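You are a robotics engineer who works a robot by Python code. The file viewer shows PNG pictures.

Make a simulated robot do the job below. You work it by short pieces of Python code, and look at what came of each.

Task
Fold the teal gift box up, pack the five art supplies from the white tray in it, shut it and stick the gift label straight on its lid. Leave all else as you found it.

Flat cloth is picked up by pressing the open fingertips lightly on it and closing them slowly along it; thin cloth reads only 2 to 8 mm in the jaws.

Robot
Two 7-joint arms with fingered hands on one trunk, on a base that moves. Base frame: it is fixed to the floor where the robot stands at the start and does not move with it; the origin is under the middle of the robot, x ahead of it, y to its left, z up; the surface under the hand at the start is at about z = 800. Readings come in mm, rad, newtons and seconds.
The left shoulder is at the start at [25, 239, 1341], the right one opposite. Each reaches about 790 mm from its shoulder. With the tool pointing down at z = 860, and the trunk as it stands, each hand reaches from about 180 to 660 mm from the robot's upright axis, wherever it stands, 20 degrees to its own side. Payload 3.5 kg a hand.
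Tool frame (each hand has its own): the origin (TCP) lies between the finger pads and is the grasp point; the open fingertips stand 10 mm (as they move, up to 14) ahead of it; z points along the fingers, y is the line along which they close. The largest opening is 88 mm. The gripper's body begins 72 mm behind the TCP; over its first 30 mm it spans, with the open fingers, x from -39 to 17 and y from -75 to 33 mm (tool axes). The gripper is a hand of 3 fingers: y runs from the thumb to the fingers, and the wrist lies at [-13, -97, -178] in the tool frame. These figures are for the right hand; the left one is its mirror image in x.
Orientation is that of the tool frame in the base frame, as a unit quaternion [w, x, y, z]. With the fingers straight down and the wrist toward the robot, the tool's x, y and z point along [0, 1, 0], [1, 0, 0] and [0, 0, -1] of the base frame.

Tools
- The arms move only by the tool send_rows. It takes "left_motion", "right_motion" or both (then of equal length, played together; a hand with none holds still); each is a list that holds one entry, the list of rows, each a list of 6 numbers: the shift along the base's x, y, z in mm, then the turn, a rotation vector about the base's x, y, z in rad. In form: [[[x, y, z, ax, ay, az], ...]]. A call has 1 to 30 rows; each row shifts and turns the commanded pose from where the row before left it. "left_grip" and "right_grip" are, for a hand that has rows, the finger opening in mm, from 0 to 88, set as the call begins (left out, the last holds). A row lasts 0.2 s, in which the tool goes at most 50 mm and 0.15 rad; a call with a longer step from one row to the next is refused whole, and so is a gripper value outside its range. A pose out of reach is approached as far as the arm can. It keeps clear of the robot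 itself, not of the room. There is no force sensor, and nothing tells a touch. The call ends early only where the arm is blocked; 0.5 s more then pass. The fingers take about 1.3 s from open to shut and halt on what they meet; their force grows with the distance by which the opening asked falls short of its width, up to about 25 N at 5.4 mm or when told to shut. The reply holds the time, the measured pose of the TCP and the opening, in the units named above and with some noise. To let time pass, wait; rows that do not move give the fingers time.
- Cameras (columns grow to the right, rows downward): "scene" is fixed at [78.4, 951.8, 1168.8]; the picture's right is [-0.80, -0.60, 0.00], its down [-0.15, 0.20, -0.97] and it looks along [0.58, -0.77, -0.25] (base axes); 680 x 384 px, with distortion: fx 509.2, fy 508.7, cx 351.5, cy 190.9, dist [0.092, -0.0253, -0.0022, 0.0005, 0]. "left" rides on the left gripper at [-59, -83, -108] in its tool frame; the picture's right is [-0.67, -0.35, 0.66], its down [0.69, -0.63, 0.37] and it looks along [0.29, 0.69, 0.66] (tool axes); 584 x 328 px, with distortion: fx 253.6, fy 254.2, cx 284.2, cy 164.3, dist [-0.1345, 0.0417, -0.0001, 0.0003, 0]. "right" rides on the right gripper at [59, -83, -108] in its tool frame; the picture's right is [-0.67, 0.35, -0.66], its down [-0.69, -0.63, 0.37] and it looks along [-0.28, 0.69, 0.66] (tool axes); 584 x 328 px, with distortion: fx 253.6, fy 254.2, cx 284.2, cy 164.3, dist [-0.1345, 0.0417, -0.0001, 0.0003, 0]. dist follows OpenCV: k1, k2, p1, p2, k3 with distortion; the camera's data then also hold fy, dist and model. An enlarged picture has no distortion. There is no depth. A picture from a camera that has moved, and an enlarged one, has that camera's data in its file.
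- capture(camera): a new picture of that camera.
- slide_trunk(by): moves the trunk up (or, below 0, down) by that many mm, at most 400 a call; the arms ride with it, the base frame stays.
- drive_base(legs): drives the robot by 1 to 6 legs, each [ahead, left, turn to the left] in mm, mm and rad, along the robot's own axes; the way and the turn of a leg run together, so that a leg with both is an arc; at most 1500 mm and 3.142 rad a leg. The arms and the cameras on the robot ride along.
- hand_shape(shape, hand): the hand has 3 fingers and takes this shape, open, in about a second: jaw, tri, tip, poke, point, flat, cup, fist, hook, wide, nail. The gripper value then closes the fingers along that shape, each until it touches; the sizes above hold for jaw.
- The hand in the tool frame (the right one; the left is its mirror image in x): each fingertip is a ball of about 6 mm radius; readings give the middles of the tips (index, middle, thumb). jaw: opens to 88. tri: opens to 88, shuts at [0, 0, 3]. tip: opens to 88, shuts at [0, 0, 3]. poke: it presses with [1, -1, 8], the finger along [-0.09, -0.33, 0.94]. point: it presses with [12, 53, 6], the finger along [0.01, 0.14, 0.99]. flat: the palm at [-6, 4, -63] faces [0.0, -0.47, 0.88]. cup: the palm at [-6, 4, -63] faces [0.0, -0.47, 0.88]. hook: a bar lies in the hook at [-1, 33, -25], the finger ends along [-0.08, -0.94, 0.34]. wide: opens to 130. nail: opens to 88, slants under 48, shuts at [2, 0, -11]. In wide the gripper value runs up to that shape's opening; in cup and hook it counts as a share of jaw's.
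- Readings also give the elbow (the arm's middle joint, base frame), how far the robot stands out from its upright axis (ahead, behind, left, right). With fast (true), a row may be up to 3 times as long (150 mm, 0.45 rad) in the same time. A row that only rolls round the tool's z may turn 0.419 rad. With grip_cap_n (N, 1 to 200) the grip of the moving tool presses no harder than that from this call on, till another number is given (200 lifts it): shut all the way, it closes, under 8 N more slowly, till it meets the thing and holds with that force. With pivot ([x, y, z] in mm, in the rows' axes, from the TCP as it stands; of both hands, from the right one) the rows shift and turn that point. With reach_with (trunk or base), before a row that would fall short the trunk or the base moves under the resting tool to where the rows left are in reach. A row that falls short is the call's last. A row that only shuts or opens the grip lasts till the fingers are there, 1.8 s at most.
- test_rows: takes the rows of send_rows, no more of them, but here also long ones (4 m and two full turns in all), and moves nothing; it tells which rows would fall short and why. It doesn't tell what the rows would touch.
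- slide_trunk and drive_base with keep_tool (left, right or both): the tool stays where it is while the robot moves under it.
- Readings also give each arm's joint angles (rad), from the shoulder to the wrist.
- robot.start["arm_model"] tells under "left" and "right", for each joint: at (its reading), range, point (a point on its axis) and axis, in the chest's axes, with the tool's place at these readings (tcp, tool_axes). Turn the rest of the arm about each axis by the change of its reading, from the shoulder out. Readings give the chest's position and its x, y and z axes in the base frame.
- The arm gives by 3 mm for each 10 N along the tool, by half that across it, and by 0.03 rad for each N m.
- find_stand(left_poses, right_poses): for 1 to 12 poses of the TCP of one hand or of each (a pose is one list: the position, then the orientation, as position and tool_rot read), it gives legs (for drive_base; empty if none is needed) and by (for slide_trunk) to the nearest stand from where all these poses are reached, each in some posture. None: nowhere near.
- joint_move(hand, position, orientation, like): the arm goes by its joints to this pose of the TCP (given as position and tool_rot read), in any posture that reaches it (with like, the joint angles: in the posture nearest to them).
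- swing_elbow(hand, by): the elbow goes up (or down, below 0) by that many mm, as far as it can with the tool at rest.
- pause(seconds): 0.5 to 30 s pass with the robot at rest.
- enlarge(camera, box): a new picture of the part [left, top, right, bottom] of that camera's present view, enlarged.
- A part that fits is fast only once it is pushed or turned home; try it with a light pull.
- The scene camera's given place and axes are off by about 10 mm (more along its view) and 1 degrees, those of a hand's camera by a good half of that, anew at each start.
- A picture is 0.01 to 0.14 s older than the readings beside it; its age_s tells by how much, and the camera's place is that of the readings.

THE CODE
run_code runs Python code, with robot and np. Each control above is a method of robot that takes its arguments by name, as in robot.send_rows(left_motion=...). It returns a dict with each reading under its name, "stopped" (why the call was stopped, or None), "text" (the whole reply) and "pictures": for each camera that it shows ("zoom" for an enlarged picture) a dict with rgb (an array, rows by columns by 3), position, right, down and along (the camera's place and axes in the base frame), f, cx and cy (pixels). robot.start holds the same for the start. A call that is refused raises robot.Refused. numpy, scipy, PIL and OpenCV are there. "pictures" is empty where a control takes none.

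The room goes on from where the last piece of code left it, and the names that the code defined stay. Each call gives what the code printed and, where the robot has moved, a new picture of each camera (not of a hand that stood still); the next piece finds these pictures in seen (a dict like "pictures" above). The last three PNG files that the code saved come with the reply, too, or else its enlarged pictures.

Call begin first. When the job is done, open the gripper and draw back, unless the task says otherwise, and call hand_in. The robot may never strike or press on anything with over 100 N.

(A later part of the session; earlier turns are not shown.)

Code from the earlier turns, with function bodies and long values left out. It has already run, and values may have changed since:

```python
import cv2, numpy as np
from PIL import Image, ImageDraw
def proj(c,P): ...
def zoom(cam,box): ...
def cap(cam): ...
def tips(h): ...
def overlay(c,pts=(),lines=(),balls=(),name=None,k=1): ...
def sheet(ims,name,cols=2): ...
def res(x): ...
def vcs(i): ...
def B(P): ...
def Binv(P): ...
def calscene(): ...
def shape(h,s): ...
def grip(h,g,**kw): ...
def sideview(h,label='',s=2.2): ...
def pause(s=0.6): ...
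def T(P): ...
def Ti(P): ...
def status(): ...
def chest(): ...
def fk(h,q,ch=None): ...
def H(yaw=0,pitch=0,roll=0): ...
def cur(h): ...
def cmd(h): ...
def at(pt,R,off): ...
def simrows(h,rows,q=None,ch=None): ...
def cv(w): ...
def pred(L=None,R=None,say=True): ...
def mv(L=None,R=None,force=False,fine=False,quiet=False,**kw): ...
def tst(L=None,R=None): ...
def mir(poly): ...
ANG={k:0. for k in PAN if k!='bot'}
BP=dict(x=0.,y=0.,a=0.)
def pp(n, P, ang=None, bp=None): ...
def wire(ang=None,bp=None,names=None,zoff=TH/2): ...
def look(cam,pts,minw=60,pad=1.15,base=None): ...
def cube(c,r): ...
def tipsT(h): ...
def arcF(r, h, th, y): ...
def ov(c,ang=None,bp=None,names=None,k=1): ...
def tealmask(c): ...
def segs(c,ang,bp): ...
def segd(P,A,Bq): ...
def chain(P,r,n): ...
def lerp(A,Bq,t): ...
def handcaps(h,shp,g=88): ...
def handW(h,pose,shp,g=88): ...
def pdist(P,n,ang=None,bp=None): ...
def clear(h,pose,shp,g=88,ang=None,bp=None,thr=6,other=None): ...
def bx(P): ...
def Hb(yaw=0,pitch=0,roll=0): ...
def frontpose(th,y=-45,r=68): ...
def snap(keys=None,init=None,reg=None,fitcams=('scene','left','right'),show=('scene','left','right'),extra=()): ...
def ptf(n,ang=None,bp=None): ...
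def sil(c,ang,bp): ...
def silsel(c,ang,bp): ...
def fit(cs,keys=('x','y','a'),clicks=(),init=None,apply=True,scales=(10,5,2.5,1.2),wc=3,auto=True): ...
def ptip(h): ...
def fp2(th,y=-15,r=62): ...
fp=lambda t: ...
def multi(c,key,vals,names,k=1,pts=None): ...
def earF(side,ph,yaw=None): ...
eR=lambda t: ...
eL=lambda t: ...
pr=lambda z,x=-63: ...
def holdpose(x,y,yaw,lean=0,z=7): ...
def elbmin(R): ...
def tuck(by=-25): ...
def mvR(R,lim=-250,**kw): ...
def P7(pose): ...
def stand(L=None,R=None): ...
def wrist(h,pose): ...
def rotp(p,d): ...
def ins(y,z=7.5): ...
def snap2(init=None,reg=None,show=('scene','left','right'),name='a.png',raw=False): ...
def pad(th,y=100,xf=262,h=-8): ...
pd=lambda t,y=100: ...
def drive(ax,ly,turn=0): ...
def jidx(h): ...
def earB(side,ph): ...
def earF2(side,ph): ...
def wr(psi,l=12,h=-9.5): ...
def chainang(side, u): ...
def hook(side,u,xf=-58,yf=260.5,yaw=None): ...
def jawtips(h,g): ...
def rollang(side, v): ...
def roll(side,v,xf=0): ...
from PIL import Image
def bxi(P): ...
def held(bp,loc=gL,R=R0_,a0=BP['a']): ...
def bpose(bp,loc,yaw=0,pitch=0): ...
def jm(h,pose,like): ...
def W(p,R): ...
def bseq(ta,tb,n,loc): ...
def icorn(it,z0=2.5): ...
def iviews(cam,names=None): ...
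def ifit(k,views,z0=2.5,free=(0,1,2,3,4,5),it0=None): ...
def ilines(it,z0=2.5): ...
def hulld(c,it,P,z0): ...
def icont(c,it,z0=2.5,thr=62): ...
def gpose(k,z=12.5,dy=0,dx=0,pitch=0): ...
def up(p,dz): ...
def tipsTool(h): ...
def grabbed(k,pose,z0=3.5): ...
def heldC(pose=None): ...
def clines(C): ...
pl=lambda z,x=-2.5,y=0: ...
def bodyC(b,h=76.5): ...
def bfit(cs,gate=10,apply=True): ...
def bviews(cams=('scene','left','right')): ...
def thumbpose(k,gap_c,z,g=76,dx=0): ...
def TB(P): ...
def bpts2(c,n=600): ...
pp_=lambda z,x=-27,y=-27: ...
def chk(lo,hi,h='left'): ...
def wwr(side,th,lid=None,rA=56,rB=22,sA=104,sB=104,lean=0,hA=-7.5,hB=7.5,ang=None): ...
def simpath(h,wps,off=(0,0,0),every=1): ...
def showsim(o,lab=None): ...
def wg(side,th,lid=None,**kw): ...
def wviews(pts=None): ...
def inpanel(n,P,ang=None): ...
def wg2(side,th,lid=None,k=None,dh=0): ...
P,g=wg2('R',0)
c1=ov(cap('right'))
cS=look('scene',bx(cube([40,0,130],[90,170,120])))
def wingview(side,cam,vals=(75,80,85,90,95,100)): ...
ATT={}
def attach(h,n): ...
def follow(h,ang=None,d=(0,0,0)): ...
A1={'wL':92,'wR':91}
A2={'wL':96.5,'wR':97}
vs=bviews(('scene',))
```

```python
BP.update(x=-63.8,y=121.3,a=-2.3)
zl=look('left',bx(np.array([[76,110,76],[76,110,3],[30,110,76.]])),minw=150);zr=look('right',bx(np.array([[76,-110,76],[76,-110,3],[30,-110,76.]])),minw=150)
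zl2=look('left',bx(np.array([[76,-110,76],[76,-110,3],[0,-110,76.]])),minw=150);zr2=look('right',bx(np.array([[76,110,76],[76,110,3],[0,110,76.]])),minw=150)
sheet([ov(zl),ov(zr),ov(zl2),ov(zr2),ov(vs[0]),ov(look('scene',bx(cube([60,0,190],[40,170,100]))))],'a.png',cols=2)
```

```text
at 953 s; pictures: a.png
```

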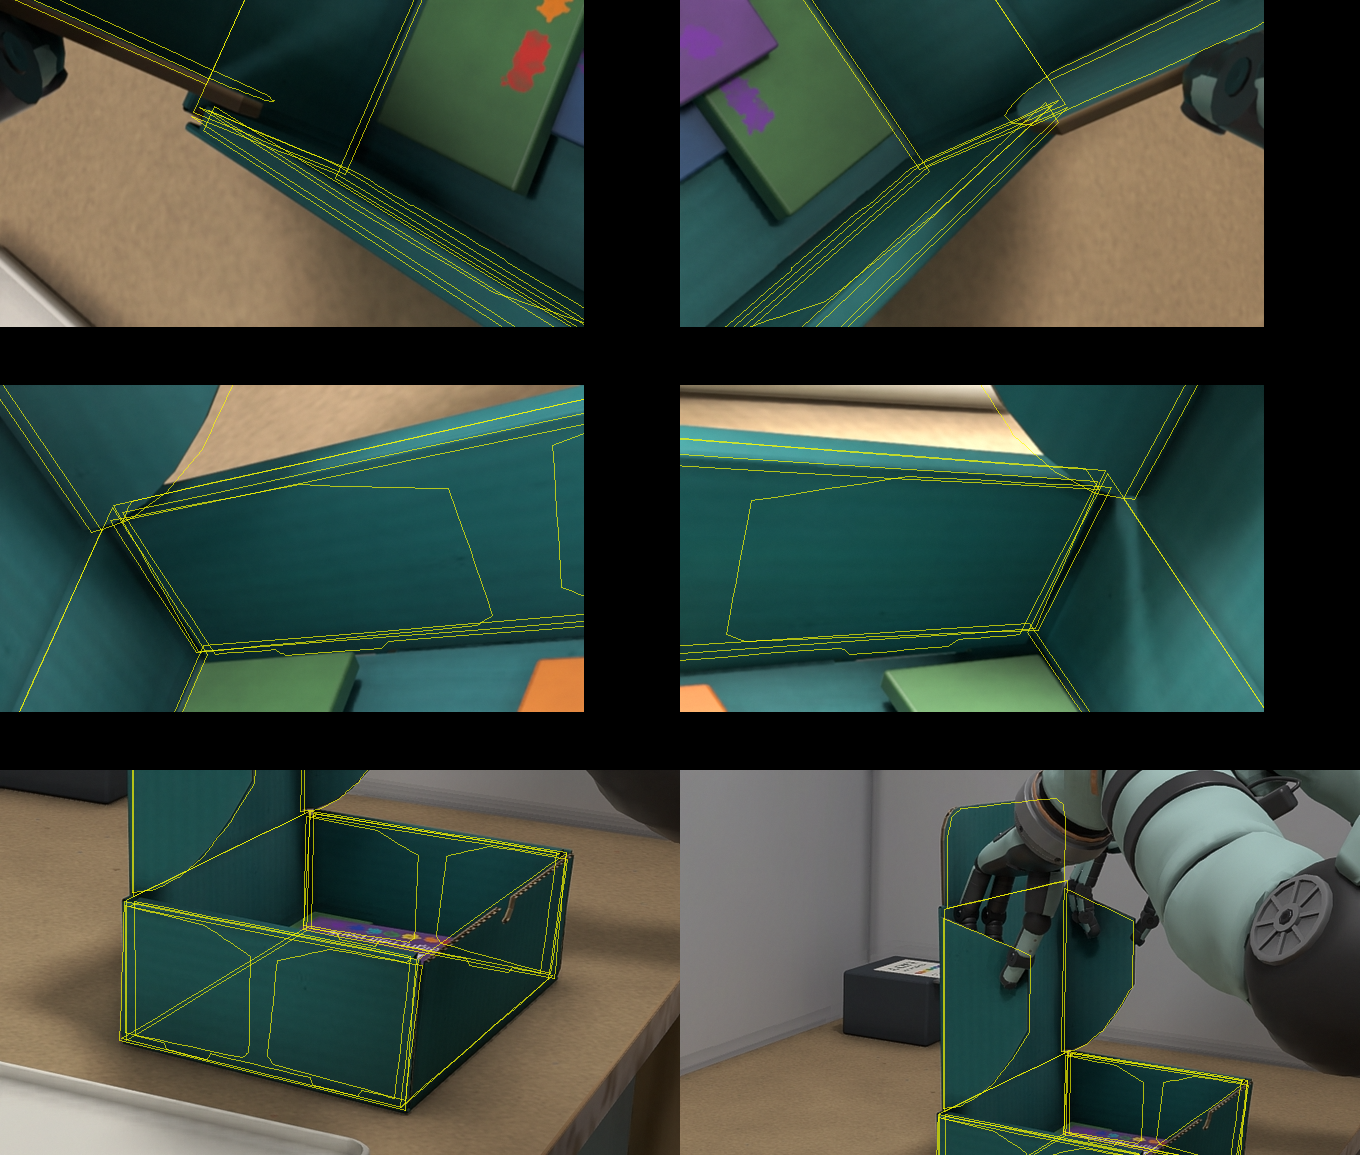

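```python
ANG.update(wL=95.5,wR=96)
attach('left','wL');attach('right','wR')
mv(R=[follow('right',{'wR':t}) for t in np.arange(90,46,-6)],step=8,astep=0.11)
mv(R=follow('right',{'wR':48},(0,7.5,0)),step=3)
mv(R=[follow('right',{'wR':t},(0,7.5,0)) for t in np.arange(54,97,6)],step=8,astep=0.11);pause(0.5)
zl=look('left',bx(np.array([[76,110,76],[76,110,3],[30,110,76.]])),minw=150);zr=look('right',bx(np.array([[76,-110,76],[76,-110,3],[30,-110,76.]])),minw=150)
vs=bviews(('scene',))
sheet([ov(zl),ov(zr),ov(cap('left')),ov(cap('right')),ov(vs[0]),ov(look('scene',bx(cube([60,0,190],[40,170,100]))))],'a.png',cols=2)
print([(inpanel('wL',v)-[151.5,104.5,0]).round(1) for v in tipsT('left')]);print([(inpanel('wR',v)-[151.5,-104.5,0]).round(1) for v in tipsT('right')])
```

```text
right [-26.9 -13.  189.3] err [-0.7 -2.1  1.8] [-0.3 -0.5 -0.2] w 19.6 elb [-354. -178.  281.]
right [-19.8  -8.8 188.5] err [ 0.7 -2.7  1.2] [-0.4 -0.4 -0.3] w 18.8 elb [-346. -176.  279.]
right [-22.7  24.9 190.3] err [ 0.7 -1.8  2.8] [-0.1  0.  -0.2] w 19.5 elb [-393.  -91.  233.]
[array([107.6,  33. ,  14.6]), array([107.9,  21.4,   5.6]), array([103.3,  52.3,  -6.5])]
[array([111.4, -25.9,  17.1]), array([111.3, -18.6,   3.8]), array([105.3, -54.3,  -5.4])]
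at 959 s; pictures: scene, right, a.png
```

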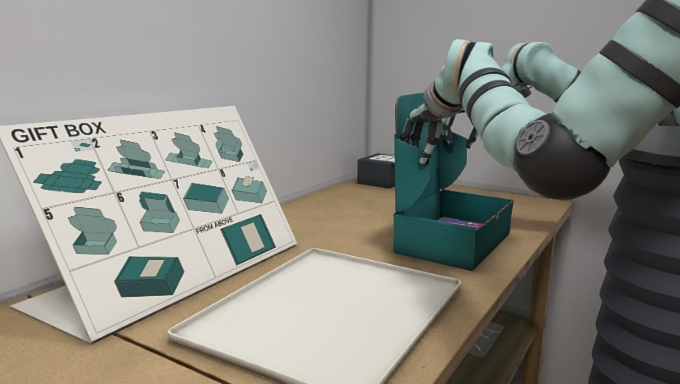

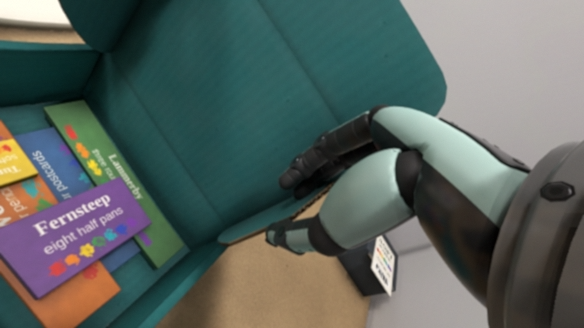

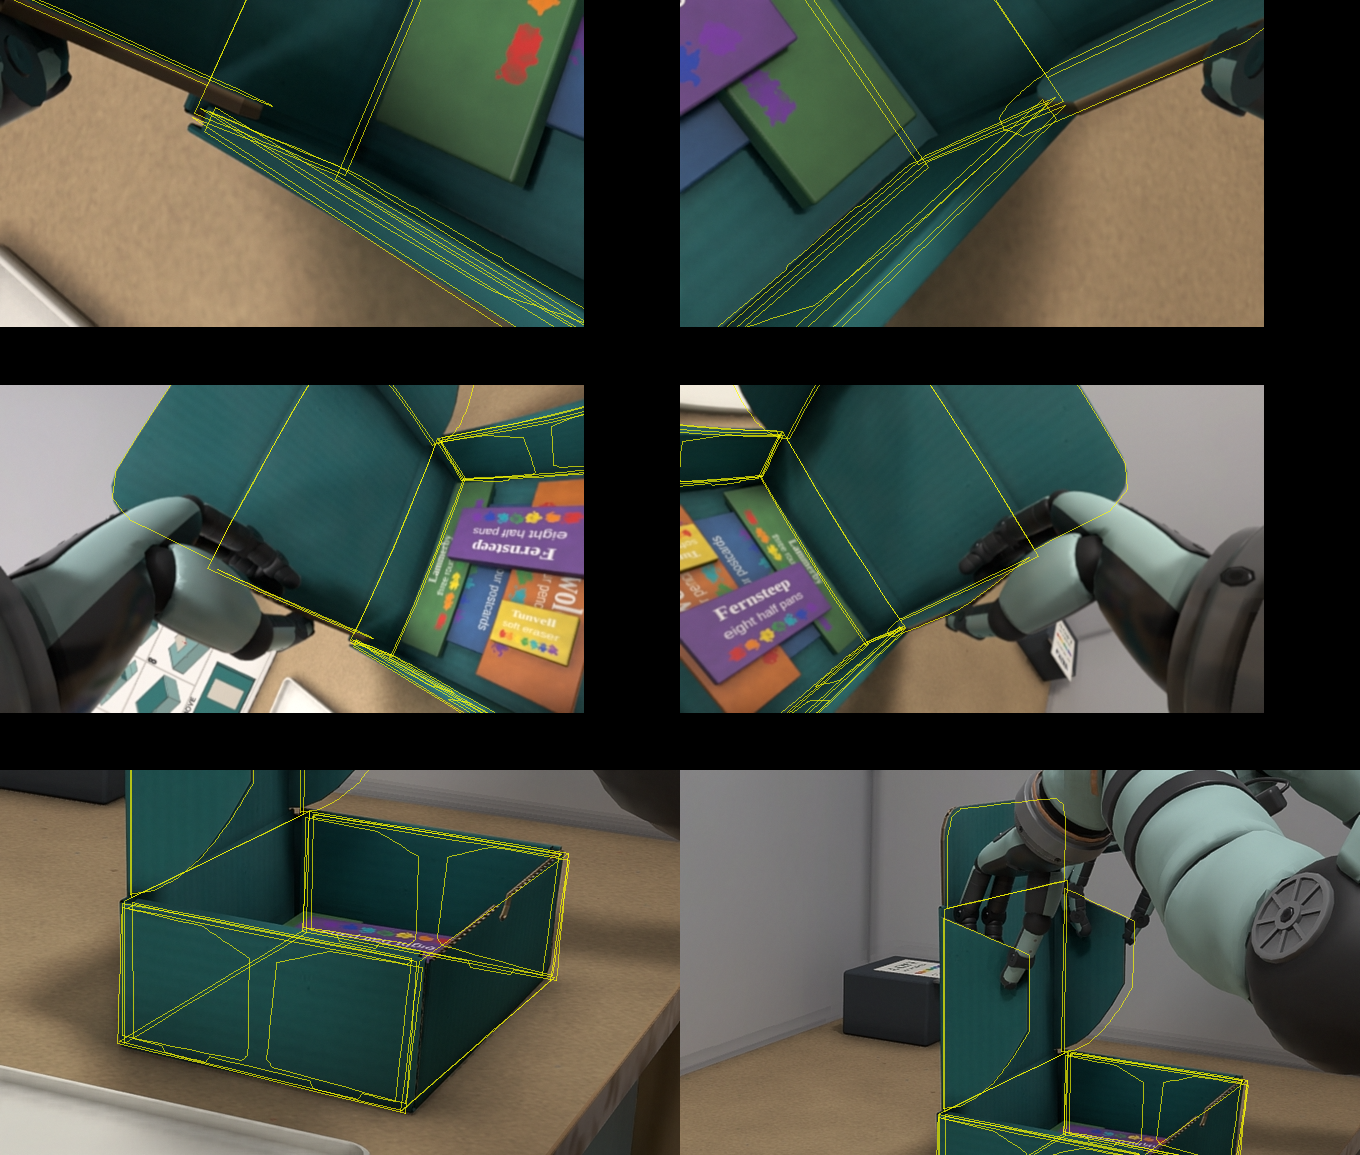

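```python
BP.update(x=-60.3,y=120.1,a=-0.4);ANG.update(wL=93.6,wR=97)
attach('left','wL');attach('right','wR')
print([(inpanel('wR',v)-[151.5,-104.5,0]).round(1) for v in tipsT('right')])
mv(R=[follow('right',{'wR':t}) for t in np.arange(91,48,-6)],step=8,astep=0.11)
mv(R=follow('right',{'wR':49}),rg=34);pause(0.6)
mv(R=follow('right',{'wR':49},(0,7,0)),step=3)
mv(R=follow('right',{'wR':49},(0,7,0)),rg=21.2);pause(0.6)
mv(R=[follow('right',{'wR':t},(0,7,0)) for t in np.arange(55,98,6)],step=8,astep=0.11)
mv(L=follow('left',{'wL':96}),step=3);pause(0.5);ANG.update(wL=96,wR=97)
def wcheck():
    zl=look('left',bx(np.array([[76,110,76],[76,110,3],[30,110,76.]])),minw=150);zr=look('right',bx(np.array([[76,-110,76],[76,-110,3],[30,-110,76.]])),minw=150)
    vs=bviews(('scene',))
    sheet([ov(zl),ov(zr),ov(cap('left')),ov(cap('right')),ov(vs[0]),ov(look('scene',bx(cube([20,0,160],[80,150,110]))))],'a.png',cols=2)
    print([(inpanel('wL',v)-[151.5,104.5,0]).round(1) for v in tipsT('left')]);print([(inpanel('wR',v)-[151.5,-104.5,0]).round(1) for v in tipsT('right')])
wcheck()
```

```text
[array([111.1, -32.4,  15.1]), array([111.1, -25.3,   1.7]), array([105.1, -61.1,  -6.9])]
right [-18.5 -13.1 189.6] err [-1.5 -2.2  2.4] [-0.5 -0.3 -0.3] w 19.5 elb [-344. -180.  284.]
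right [-16.4 -14.6 187.4] err [ 0.7 -3.7  0.2] [-0.3 -0.3 -0.2] w 33.6 elb [-342. -180.  285.]
right [-11.1  -9.1 188.2] err [ 0.7 -2.8  1.2] [-0.3 -0.3 -0.1] w 33.4 elb [-341. -175.  287.]
right [-11.3  -8.7 188.1] err [ 0.4 -2.3  1.1] [-0.3 -0.3 -0.1] w 24.5 elb [-341. -175.  287.]
right [-16.2  23.9 188.5] err [ 0.3 -1.9  1.3] [-0.1  0.3 -0. ] w 20.0 elb [-380. -101.  235.]
left [-16.9 215.3 188. ] err [0.5 1.2 0.3] [ 0.3 -0.2 -0.4] w 21.2 elb [-304.  485.  261.]
[array([109.4,  30. ,  18.1]), array([109.5,  21.2,   7.1]), array([104.3,  53.7,  -7.1])]
[array([110.3, -26.1,  14.1]), array([109.8, -16.8,   2.2]), array([105.2, -52.7,  -5.9])]
at 968 s; pictures: scene, right, left, a.png
```

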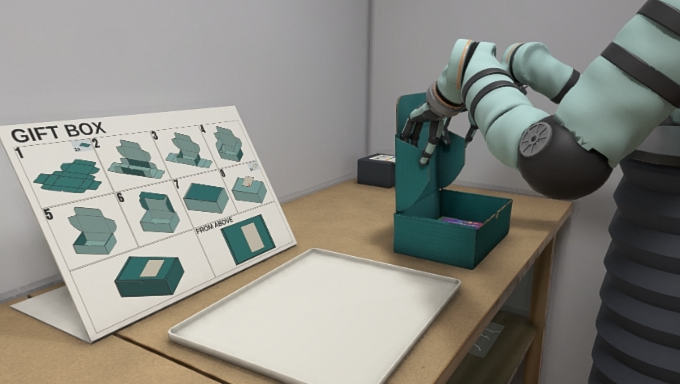

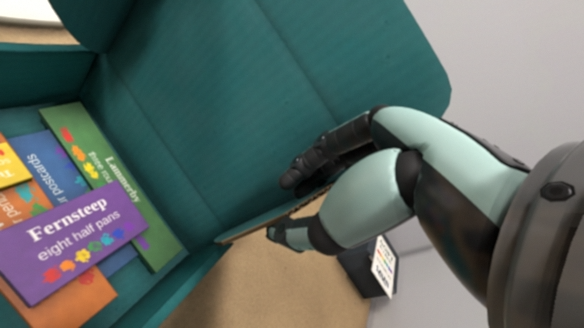

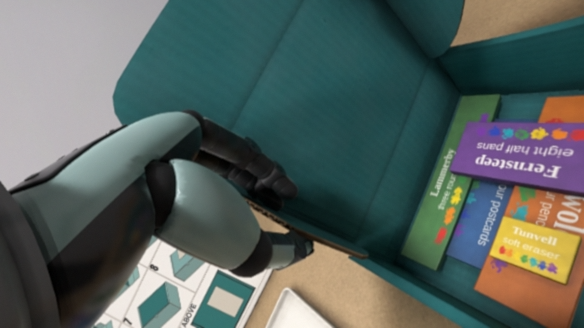

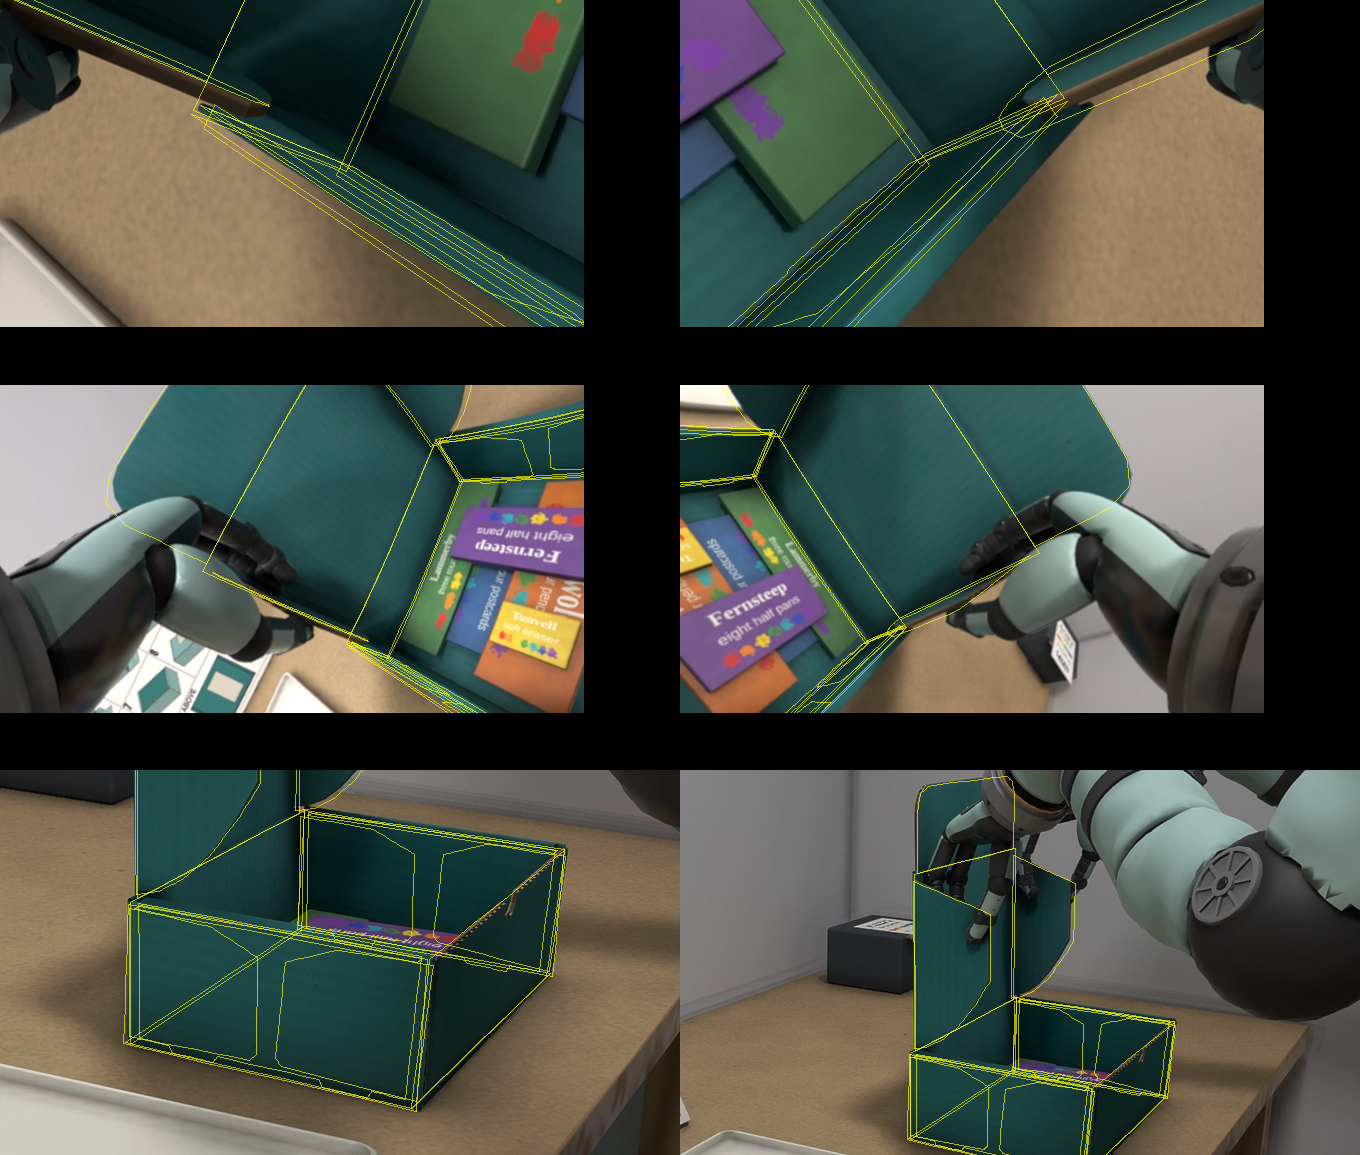

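```python
zl=zoom('left',[300,200,500,312]);zr=zoom('right',[90,200,290,312]);zl2=zoom('left',[380,0,584,114]);zr2=zoom('right',[0,0,204,114])
zs=look('scene',bodyC([BP['x'],BP['y'],BP['a']]),pad=1.15);zs2=look('scene',bx(cube([40,0,180],[45,110,80])))
sheet([zl,zr,zl2,zr2,zs,zs2],'a.png',cols=2)
```

```text
at 968 s; pictures: a.png
```

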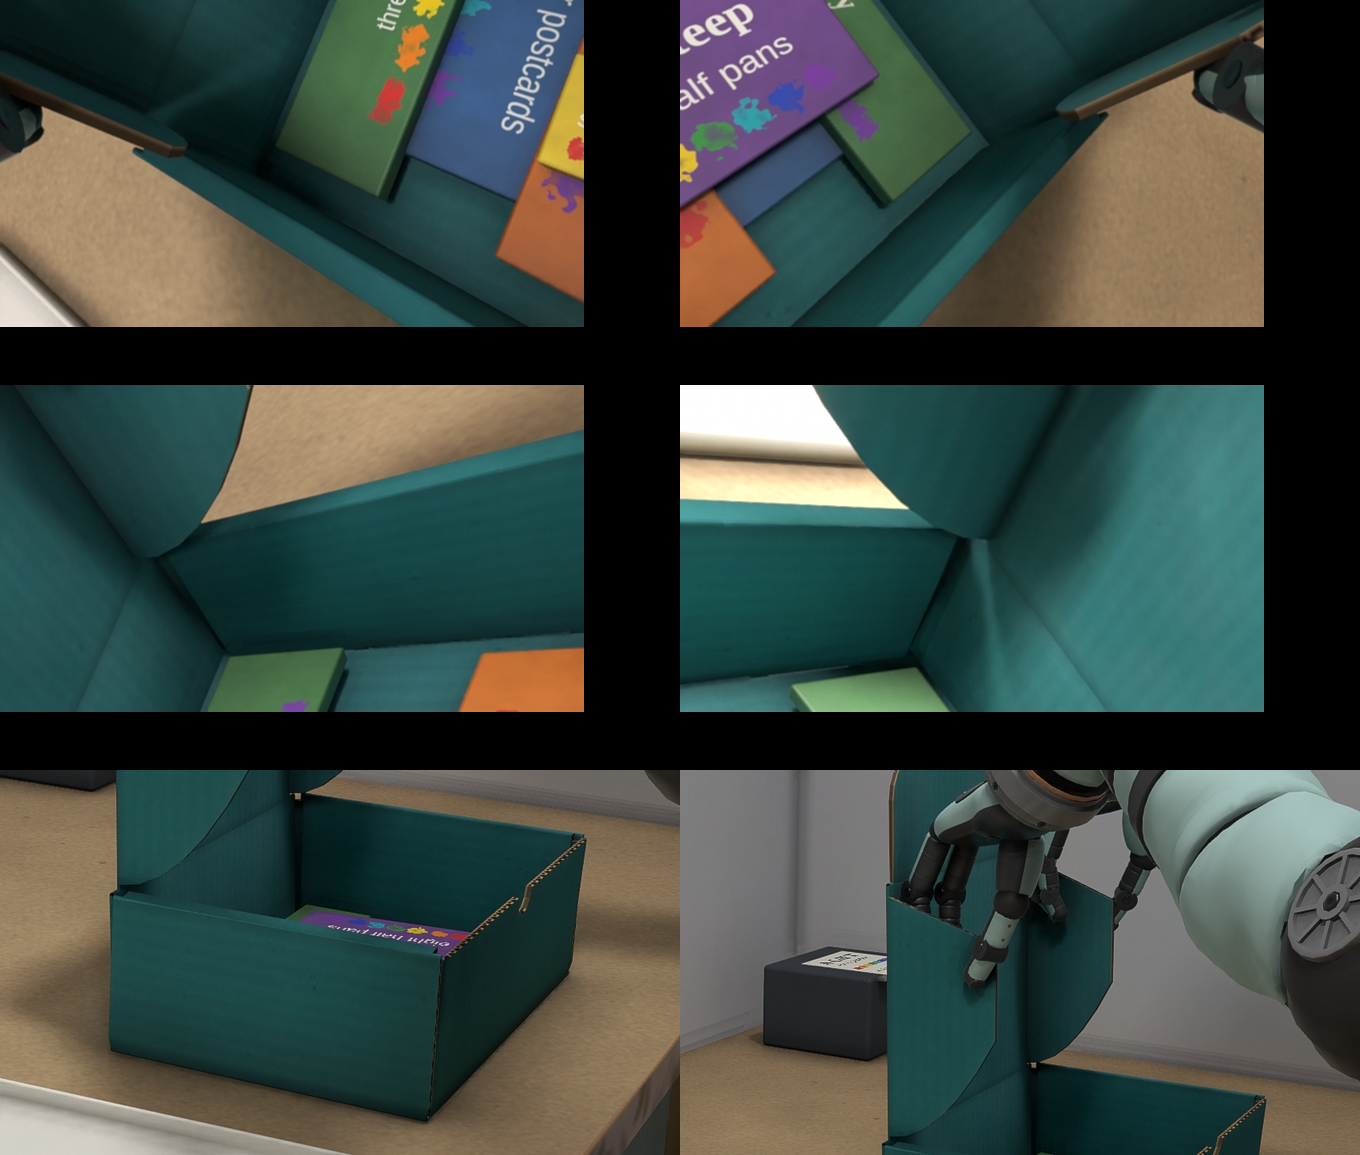

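```python
cl=[(zl,'SL',(77.5,190.3,-1.5),(135,150)),(zl,'wL',(216,169.5,0),(167,152)),(zr,'SR',(77.5,-190.3,-1.5),(426,115)),(zr,'wR',(216,-169.5,0),(398,115)),(zr,'bot',(74.5,-107.5,1.5),(308,146)),
(zl2,'bot',(74.5,-107.5,1.5),(224,272)),(zr2,'bot',(74.5,107.5,1.5),(228,272)),
(zs,'bot',(77.5,116.8,-1),(110,280)),(zs,'bot',(-77.5,116.8,-1),(428,351)),(zs,'bot',(-77.5,-116.8,-1),(568,203)),(zs,'F',(-151,-113,0),(585,68)),
(zs2,'wL',(216,169.5,-1.5),(315,270)),(zs2,'wR',(216,-169.5,0),(432,210)),(zs2,'wR',(270,-169.5,0),(433,128)),(zs2,'lid',(299.5,104.5,-1.5),(208,114))]
fit([],('x','y','a','lid','wL','wR','F'),clicks=cl)
sheet([ov(c) for c in (zl,zr,zl2,zr2,zs,zs2)],'a.png',cols=2)
```

```text
fit {'x': -59.0, 'y': 113.9, 'a': 0.8, 'lid': -1.4, 'wL': 90.5, 'wR': 103.0, 'F': 86.5} median 1.72
at 968 s; pictures: a.png
```

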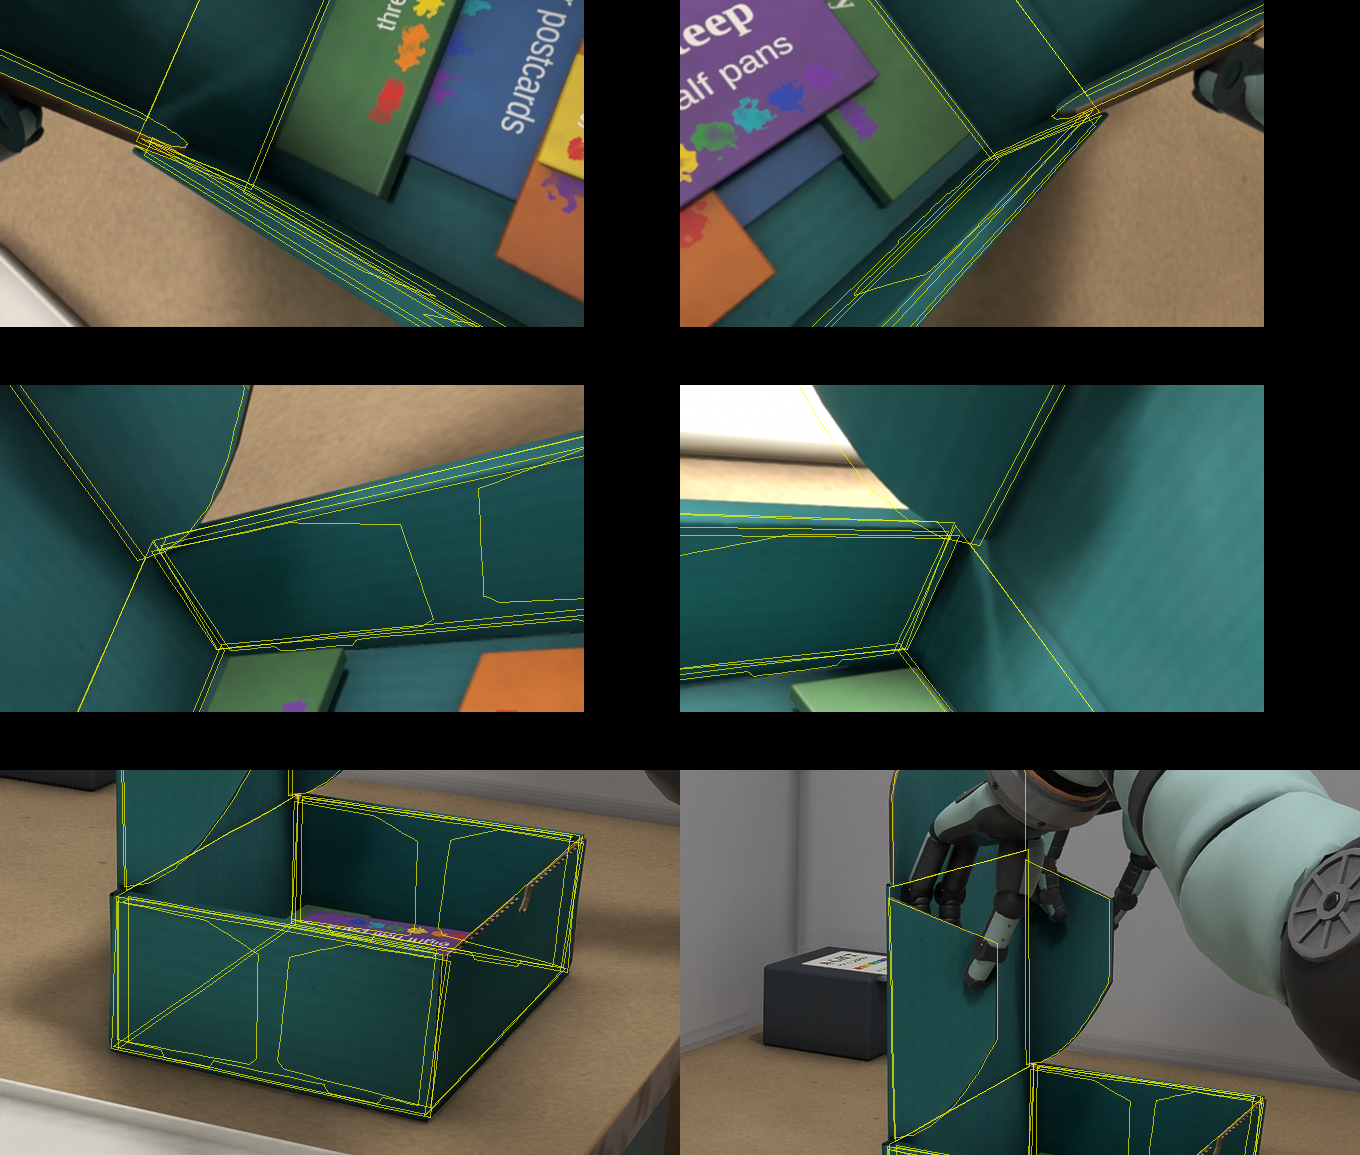

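```python
attach('left','wL');attach('right','wR')
A2={'wL':97,'wR':99}
mv(L=follow('left',A2),R=follow('right',A2),step=3,astep=0.05);ANG.update(A2)
Ls=np.arange(2,15,3.)
tst(L=[follow('left',{'lid':l}) for l in (14,30,45,52)],R=[follow('right',{'lid':l}) for l in (14,30,45,52)])
mv(L=[follow('left',{'lid':l}) for l in Ls],R=[follow('right',{'lid':l}) for l in Ls],step=8,astep=0.06);ANG['lid']=14;pause(0.5)
wcheck()
```

```text
left [-16.1 209.9 185.8] err [ 0.5  0.5 -1.8] [ 0.3 -0.1 -0.2] w 21.2 elb [-299.  480.  265.]
right [-17.8  20.4 188.7] err [-0.4 -2.2  1.4] [-0.1  0.1 -0.1] w 21.4 elb [-385. -113.  238.]
pred left elbow end [-400.  501.  224.] min y 486.0 min z 224.0 q [ 0.23  0.25 -1.2   1.45 -1.29 -1.21  1.97] short 0.0 
pred right elbow end [-557.  -66.  223.] min y -115.0 min z 223.0 q [-0.32  0.16 -0.23  1.66 -0.19  0.47 -0.23] short 0.0 
every row is in reach
left fingertips at the last pose, as now bent (base frame): [[464.0, 136.0, 925.0], [466.0, 148.0, 931.0], [448.0, 155.0, 900.0]]
right fingertips at the last pose, as now bent (base frame): [[480.0, -33.0, 923.0], [486.0, -44.0, 930.0], [469.0, -52.0, 899.0]]
left [-45.2 208.8 173.4] err [-0.5 -0.1 -1. ] [ 0.2  0.1 -0.2] w 21.3 elb [-334.  504.  247.]
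right [-47.1  20.7 175. ] err [-1.8 -1.6  1.9] [-0.6  0.3  0.1] w 23.1 elb [-459. -118.  226.]
[array([107.8,  30.5,  17. ]), array([108.4,  22.4,   6. ]), array([102.8,  54.5,  -5.9])]
[array([110.3, -40.8,  13. ]), array([110.9, -25.8,   6.1]), array([106.5, -56.6,  -4.2])]
at 971 s; pictures: scene, right, left, a.png
```

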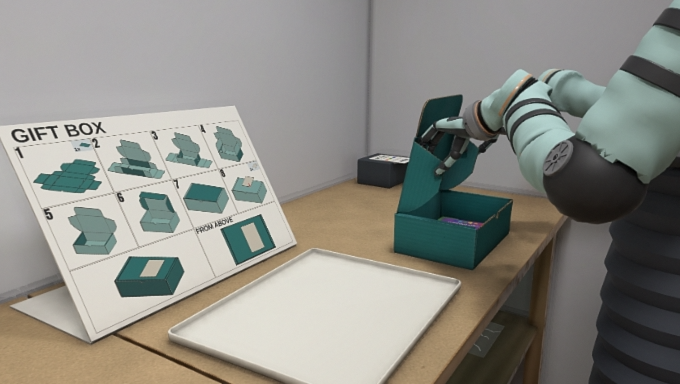

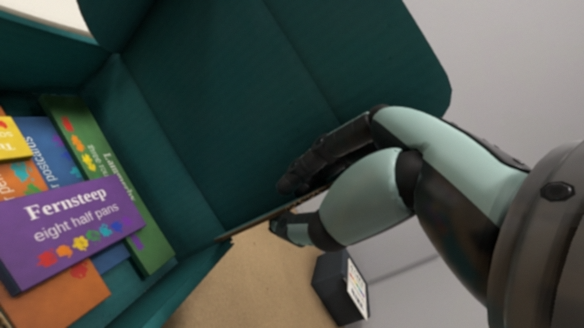

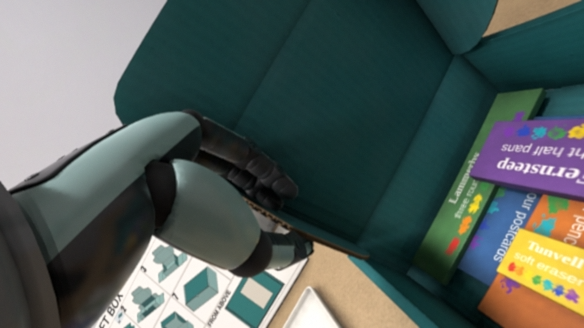

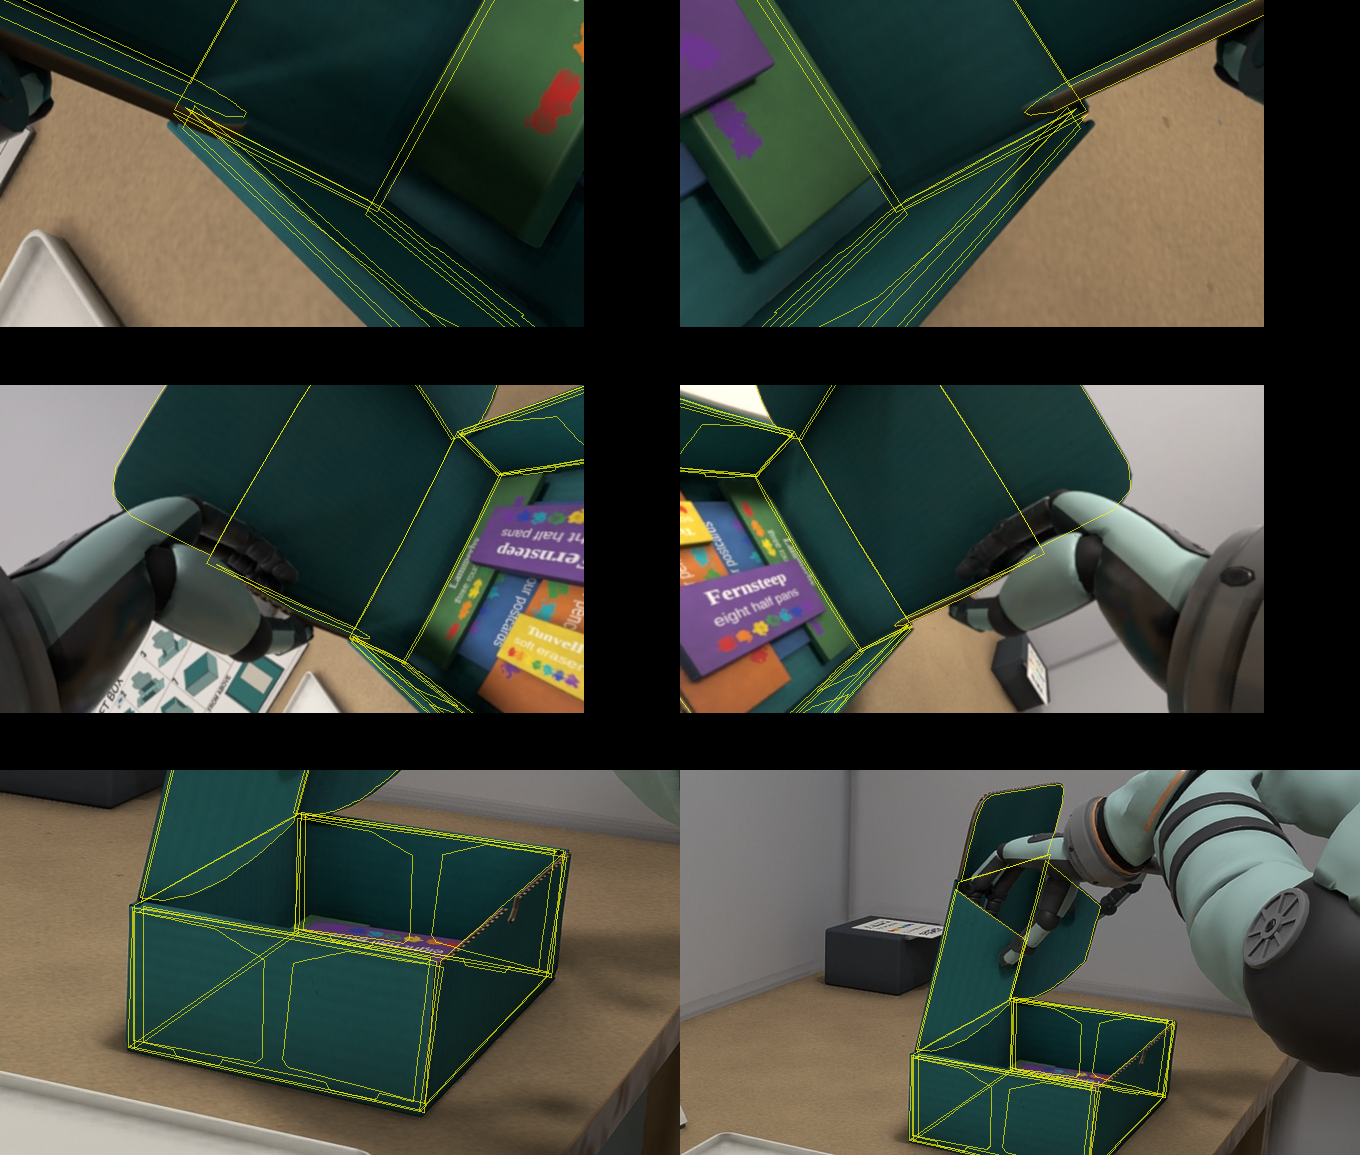

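```python
Ls=np.arange(17,33,3.)
mv(L=[follow('left',{'lid':l}) for l in Ls],R=[follow('right',{'lid':l}) for l in Ls],step=8,astep=0.06);ANG['lid']=32;pause(0.5)
wcheck()
```

```text
left [-72.3 210.  149.5] err [-0.6  1.4 -0.6] [ 0.4 -0.3 -0.2] w 21.7 elb [-379.  516.  234.]
right [-74.8  22.1 150.2] err [-3.   0.2  2.3] [-0.6  0.3 -0.1] w 19.5 elb [-533. -103.  226.]
[array([108.5,  32.8,  14.8]), array([108.7,  21.7,   4.2]), array([102.8,  54.7,  -6.9])]
[array([110.4, -36.8,  16.8]), array([110.8, -25.7,   6.5]), array([105.9, -59.2,  -4. ])]
at 973 s; pictures: scene, right, left, a.png
```

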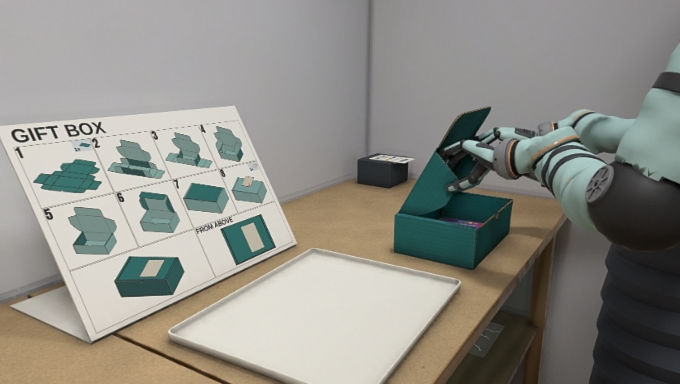

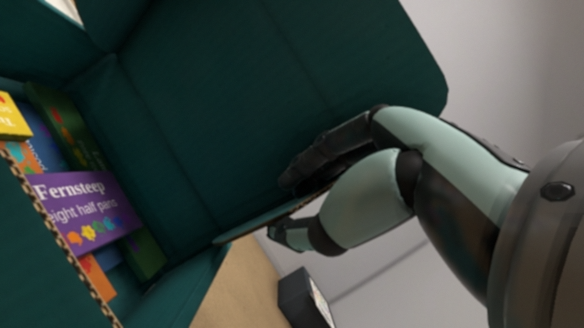

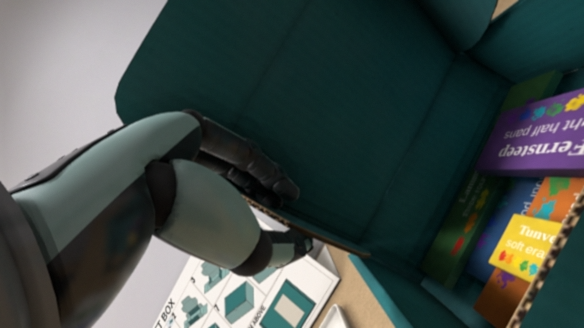

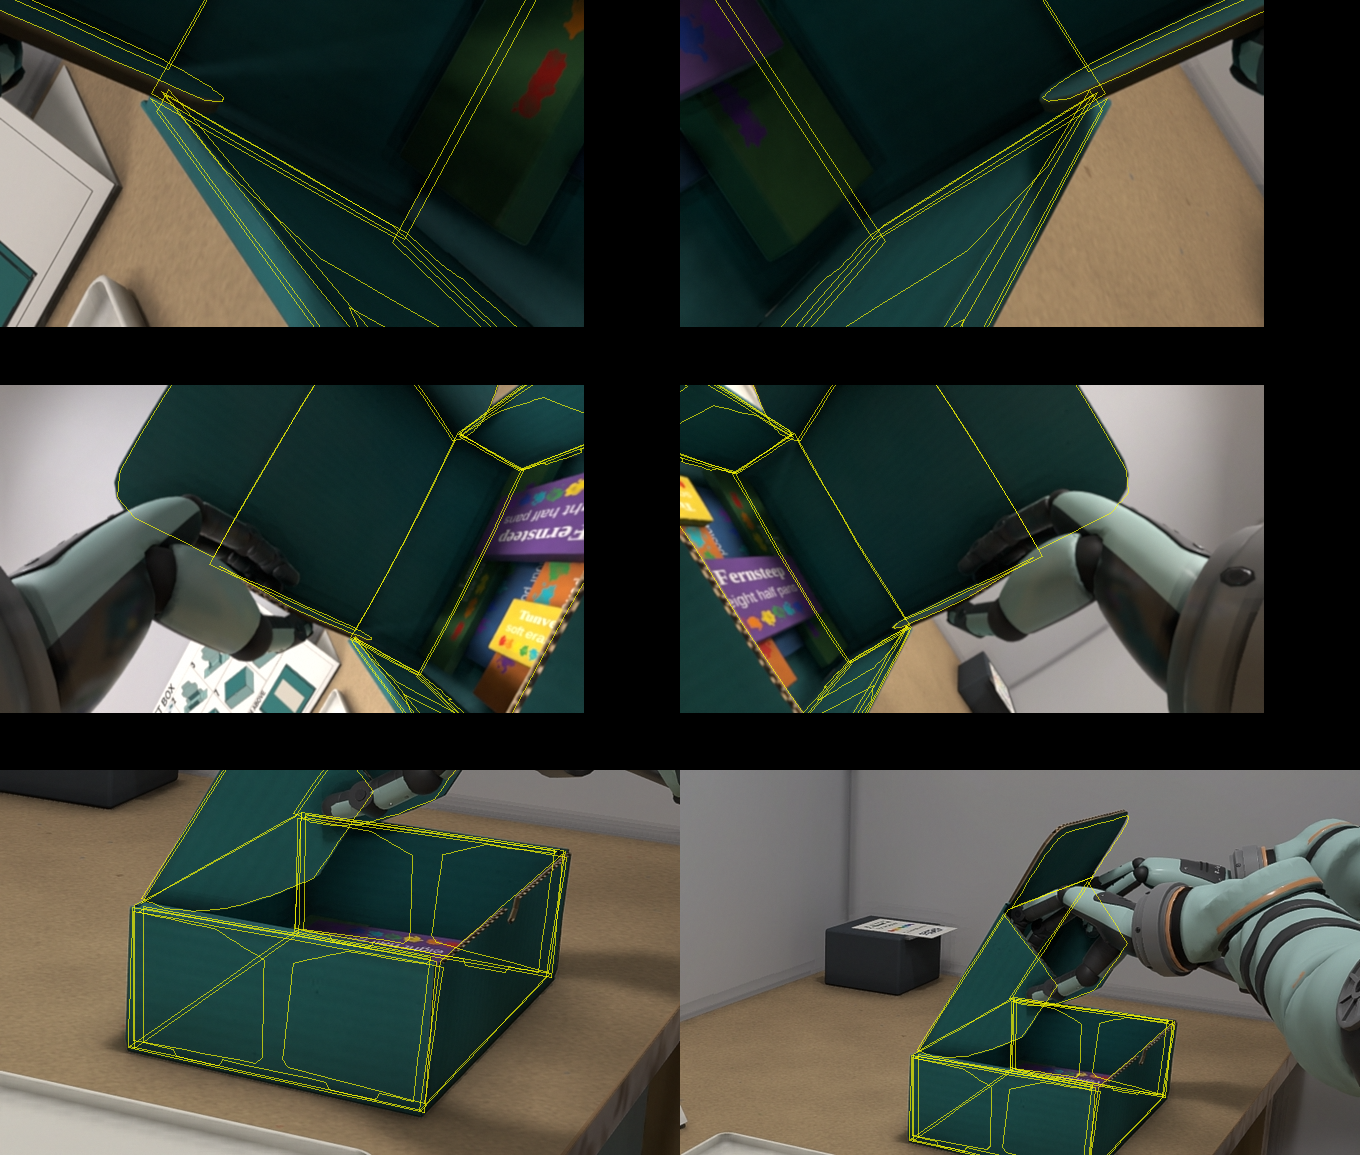

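```python
for l in (45,50,54,57):
    A={**ANG,'lid':l};PL=follow('left',A);PR=follow('right',A)
    print(l,clear('left',PL,'jaw',22,A,thr=12,other=handW('right',PR,'jaw',22)),'|',clear('right',PR,'jaw',22,A,thr=12))
Ls=np.arange(35,54,3.)
pred(L=[follow('left',{'lid':l}) for l in Ls],R=[follow('right',{'lid':l}) for l in Ls])
mv(L=[follow('left',{'lid':l}) for l in Ls],R=[follow('right',{'lid':l}) for l in Ls],step=8,astep=0.06);ANG['lid']=53;pause(0.5)
wcheck();status()
```

```text
45 index-wL:10 middle-lid:6 middle-tuck:6 middle-wL:-3 thumb-wL:-4 | index-wR:10 middle-lid:9 middle-tuck:9 middle-wR:-2 thumb-wR:-5
50 index-wL:10 middle-lid:6 middle-tuck:6 middle-wL:-3 thumb-wL:-4 | index-wR:10 middle-lid:9 middle-tuck:9 middle-wR:-2 thumb-wR:-5
54 index-wL:10 middle-lid:6 middle-tuck:6 middle-wL:-3 thumb-wL:-4 | index-wR:10 middle-lid:9 middle-tuck:9 middle-wR:-2 thumb-tR:12 thumb-wR:-5
57 index-wL:10 middle-lid:6 middle-tuck:6 middle-wL:-3 thumb-F:10 thumb-IL:8 thumb-SL:12 thumb-tL:7 thumb-wL:-4 | index-wR:10 middle-lid:9 middle-tuck:9 middle-wR:-2 thumb-F:7 thumb-IR:7 thumb-SR:12 thumb-tR:7 thumb-wR:-5
pred left elbow end [-399.  502.  224.] min y 502.0 min z 224.0 q [ 0.24  0.25 -1.21  1.43 -1.3  -1.23  2.01] short 0.0 
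pred right elbow end [-557.  -62.  222.] min y -96.0 min z 222.0 q [-0.32  0.15 -0.22  1.65 -0.22  0.5  -0.24] short 0.0 
left [-93.  209.1 113.7] err [-1.1  0.8  0.7] [ 0.5 -0.2 -0. ] w 21.2 elb [-394.  502.  226.]
right [-92.7  19.4 111.9] err [-1.6 -2.3  1.9] [-0.3 -0.1 -0.2] w 20.4 elb [-552.  -65.  220.]
[array([109.2,  35.6,  13.1]), array([110.2,  22.6,   5.8]), array([105.2,  54. ,  -5.8])]
[array([109.6, -34.5,  14.6]), array([110.9, -22.6,   4.8]), array([105. , -56.9,  -6.2])]
left tcpT [-93.4 208.9 114.2] elbowT [-394.  502.  226.] q [0.239, 0.251, -1.211, 1.431, -1.297, -1.229, 2.002] jaw 16.6
right tcpT [-92.7  19.3 111.8] elbowT [-552.  -65.  220.] q [-0.318, 0.155, -0.223, 1.632, -0.213, 0.513, -0.25] jaw 21.2
baseT [-492.  212.] out [420.0, 263.0, 355.0, 334.0] rightmost -122 chest [-519.  215.  511.] [-386.0, 68.0]
at 975 s; pictures: scene, right, left, a.png
```

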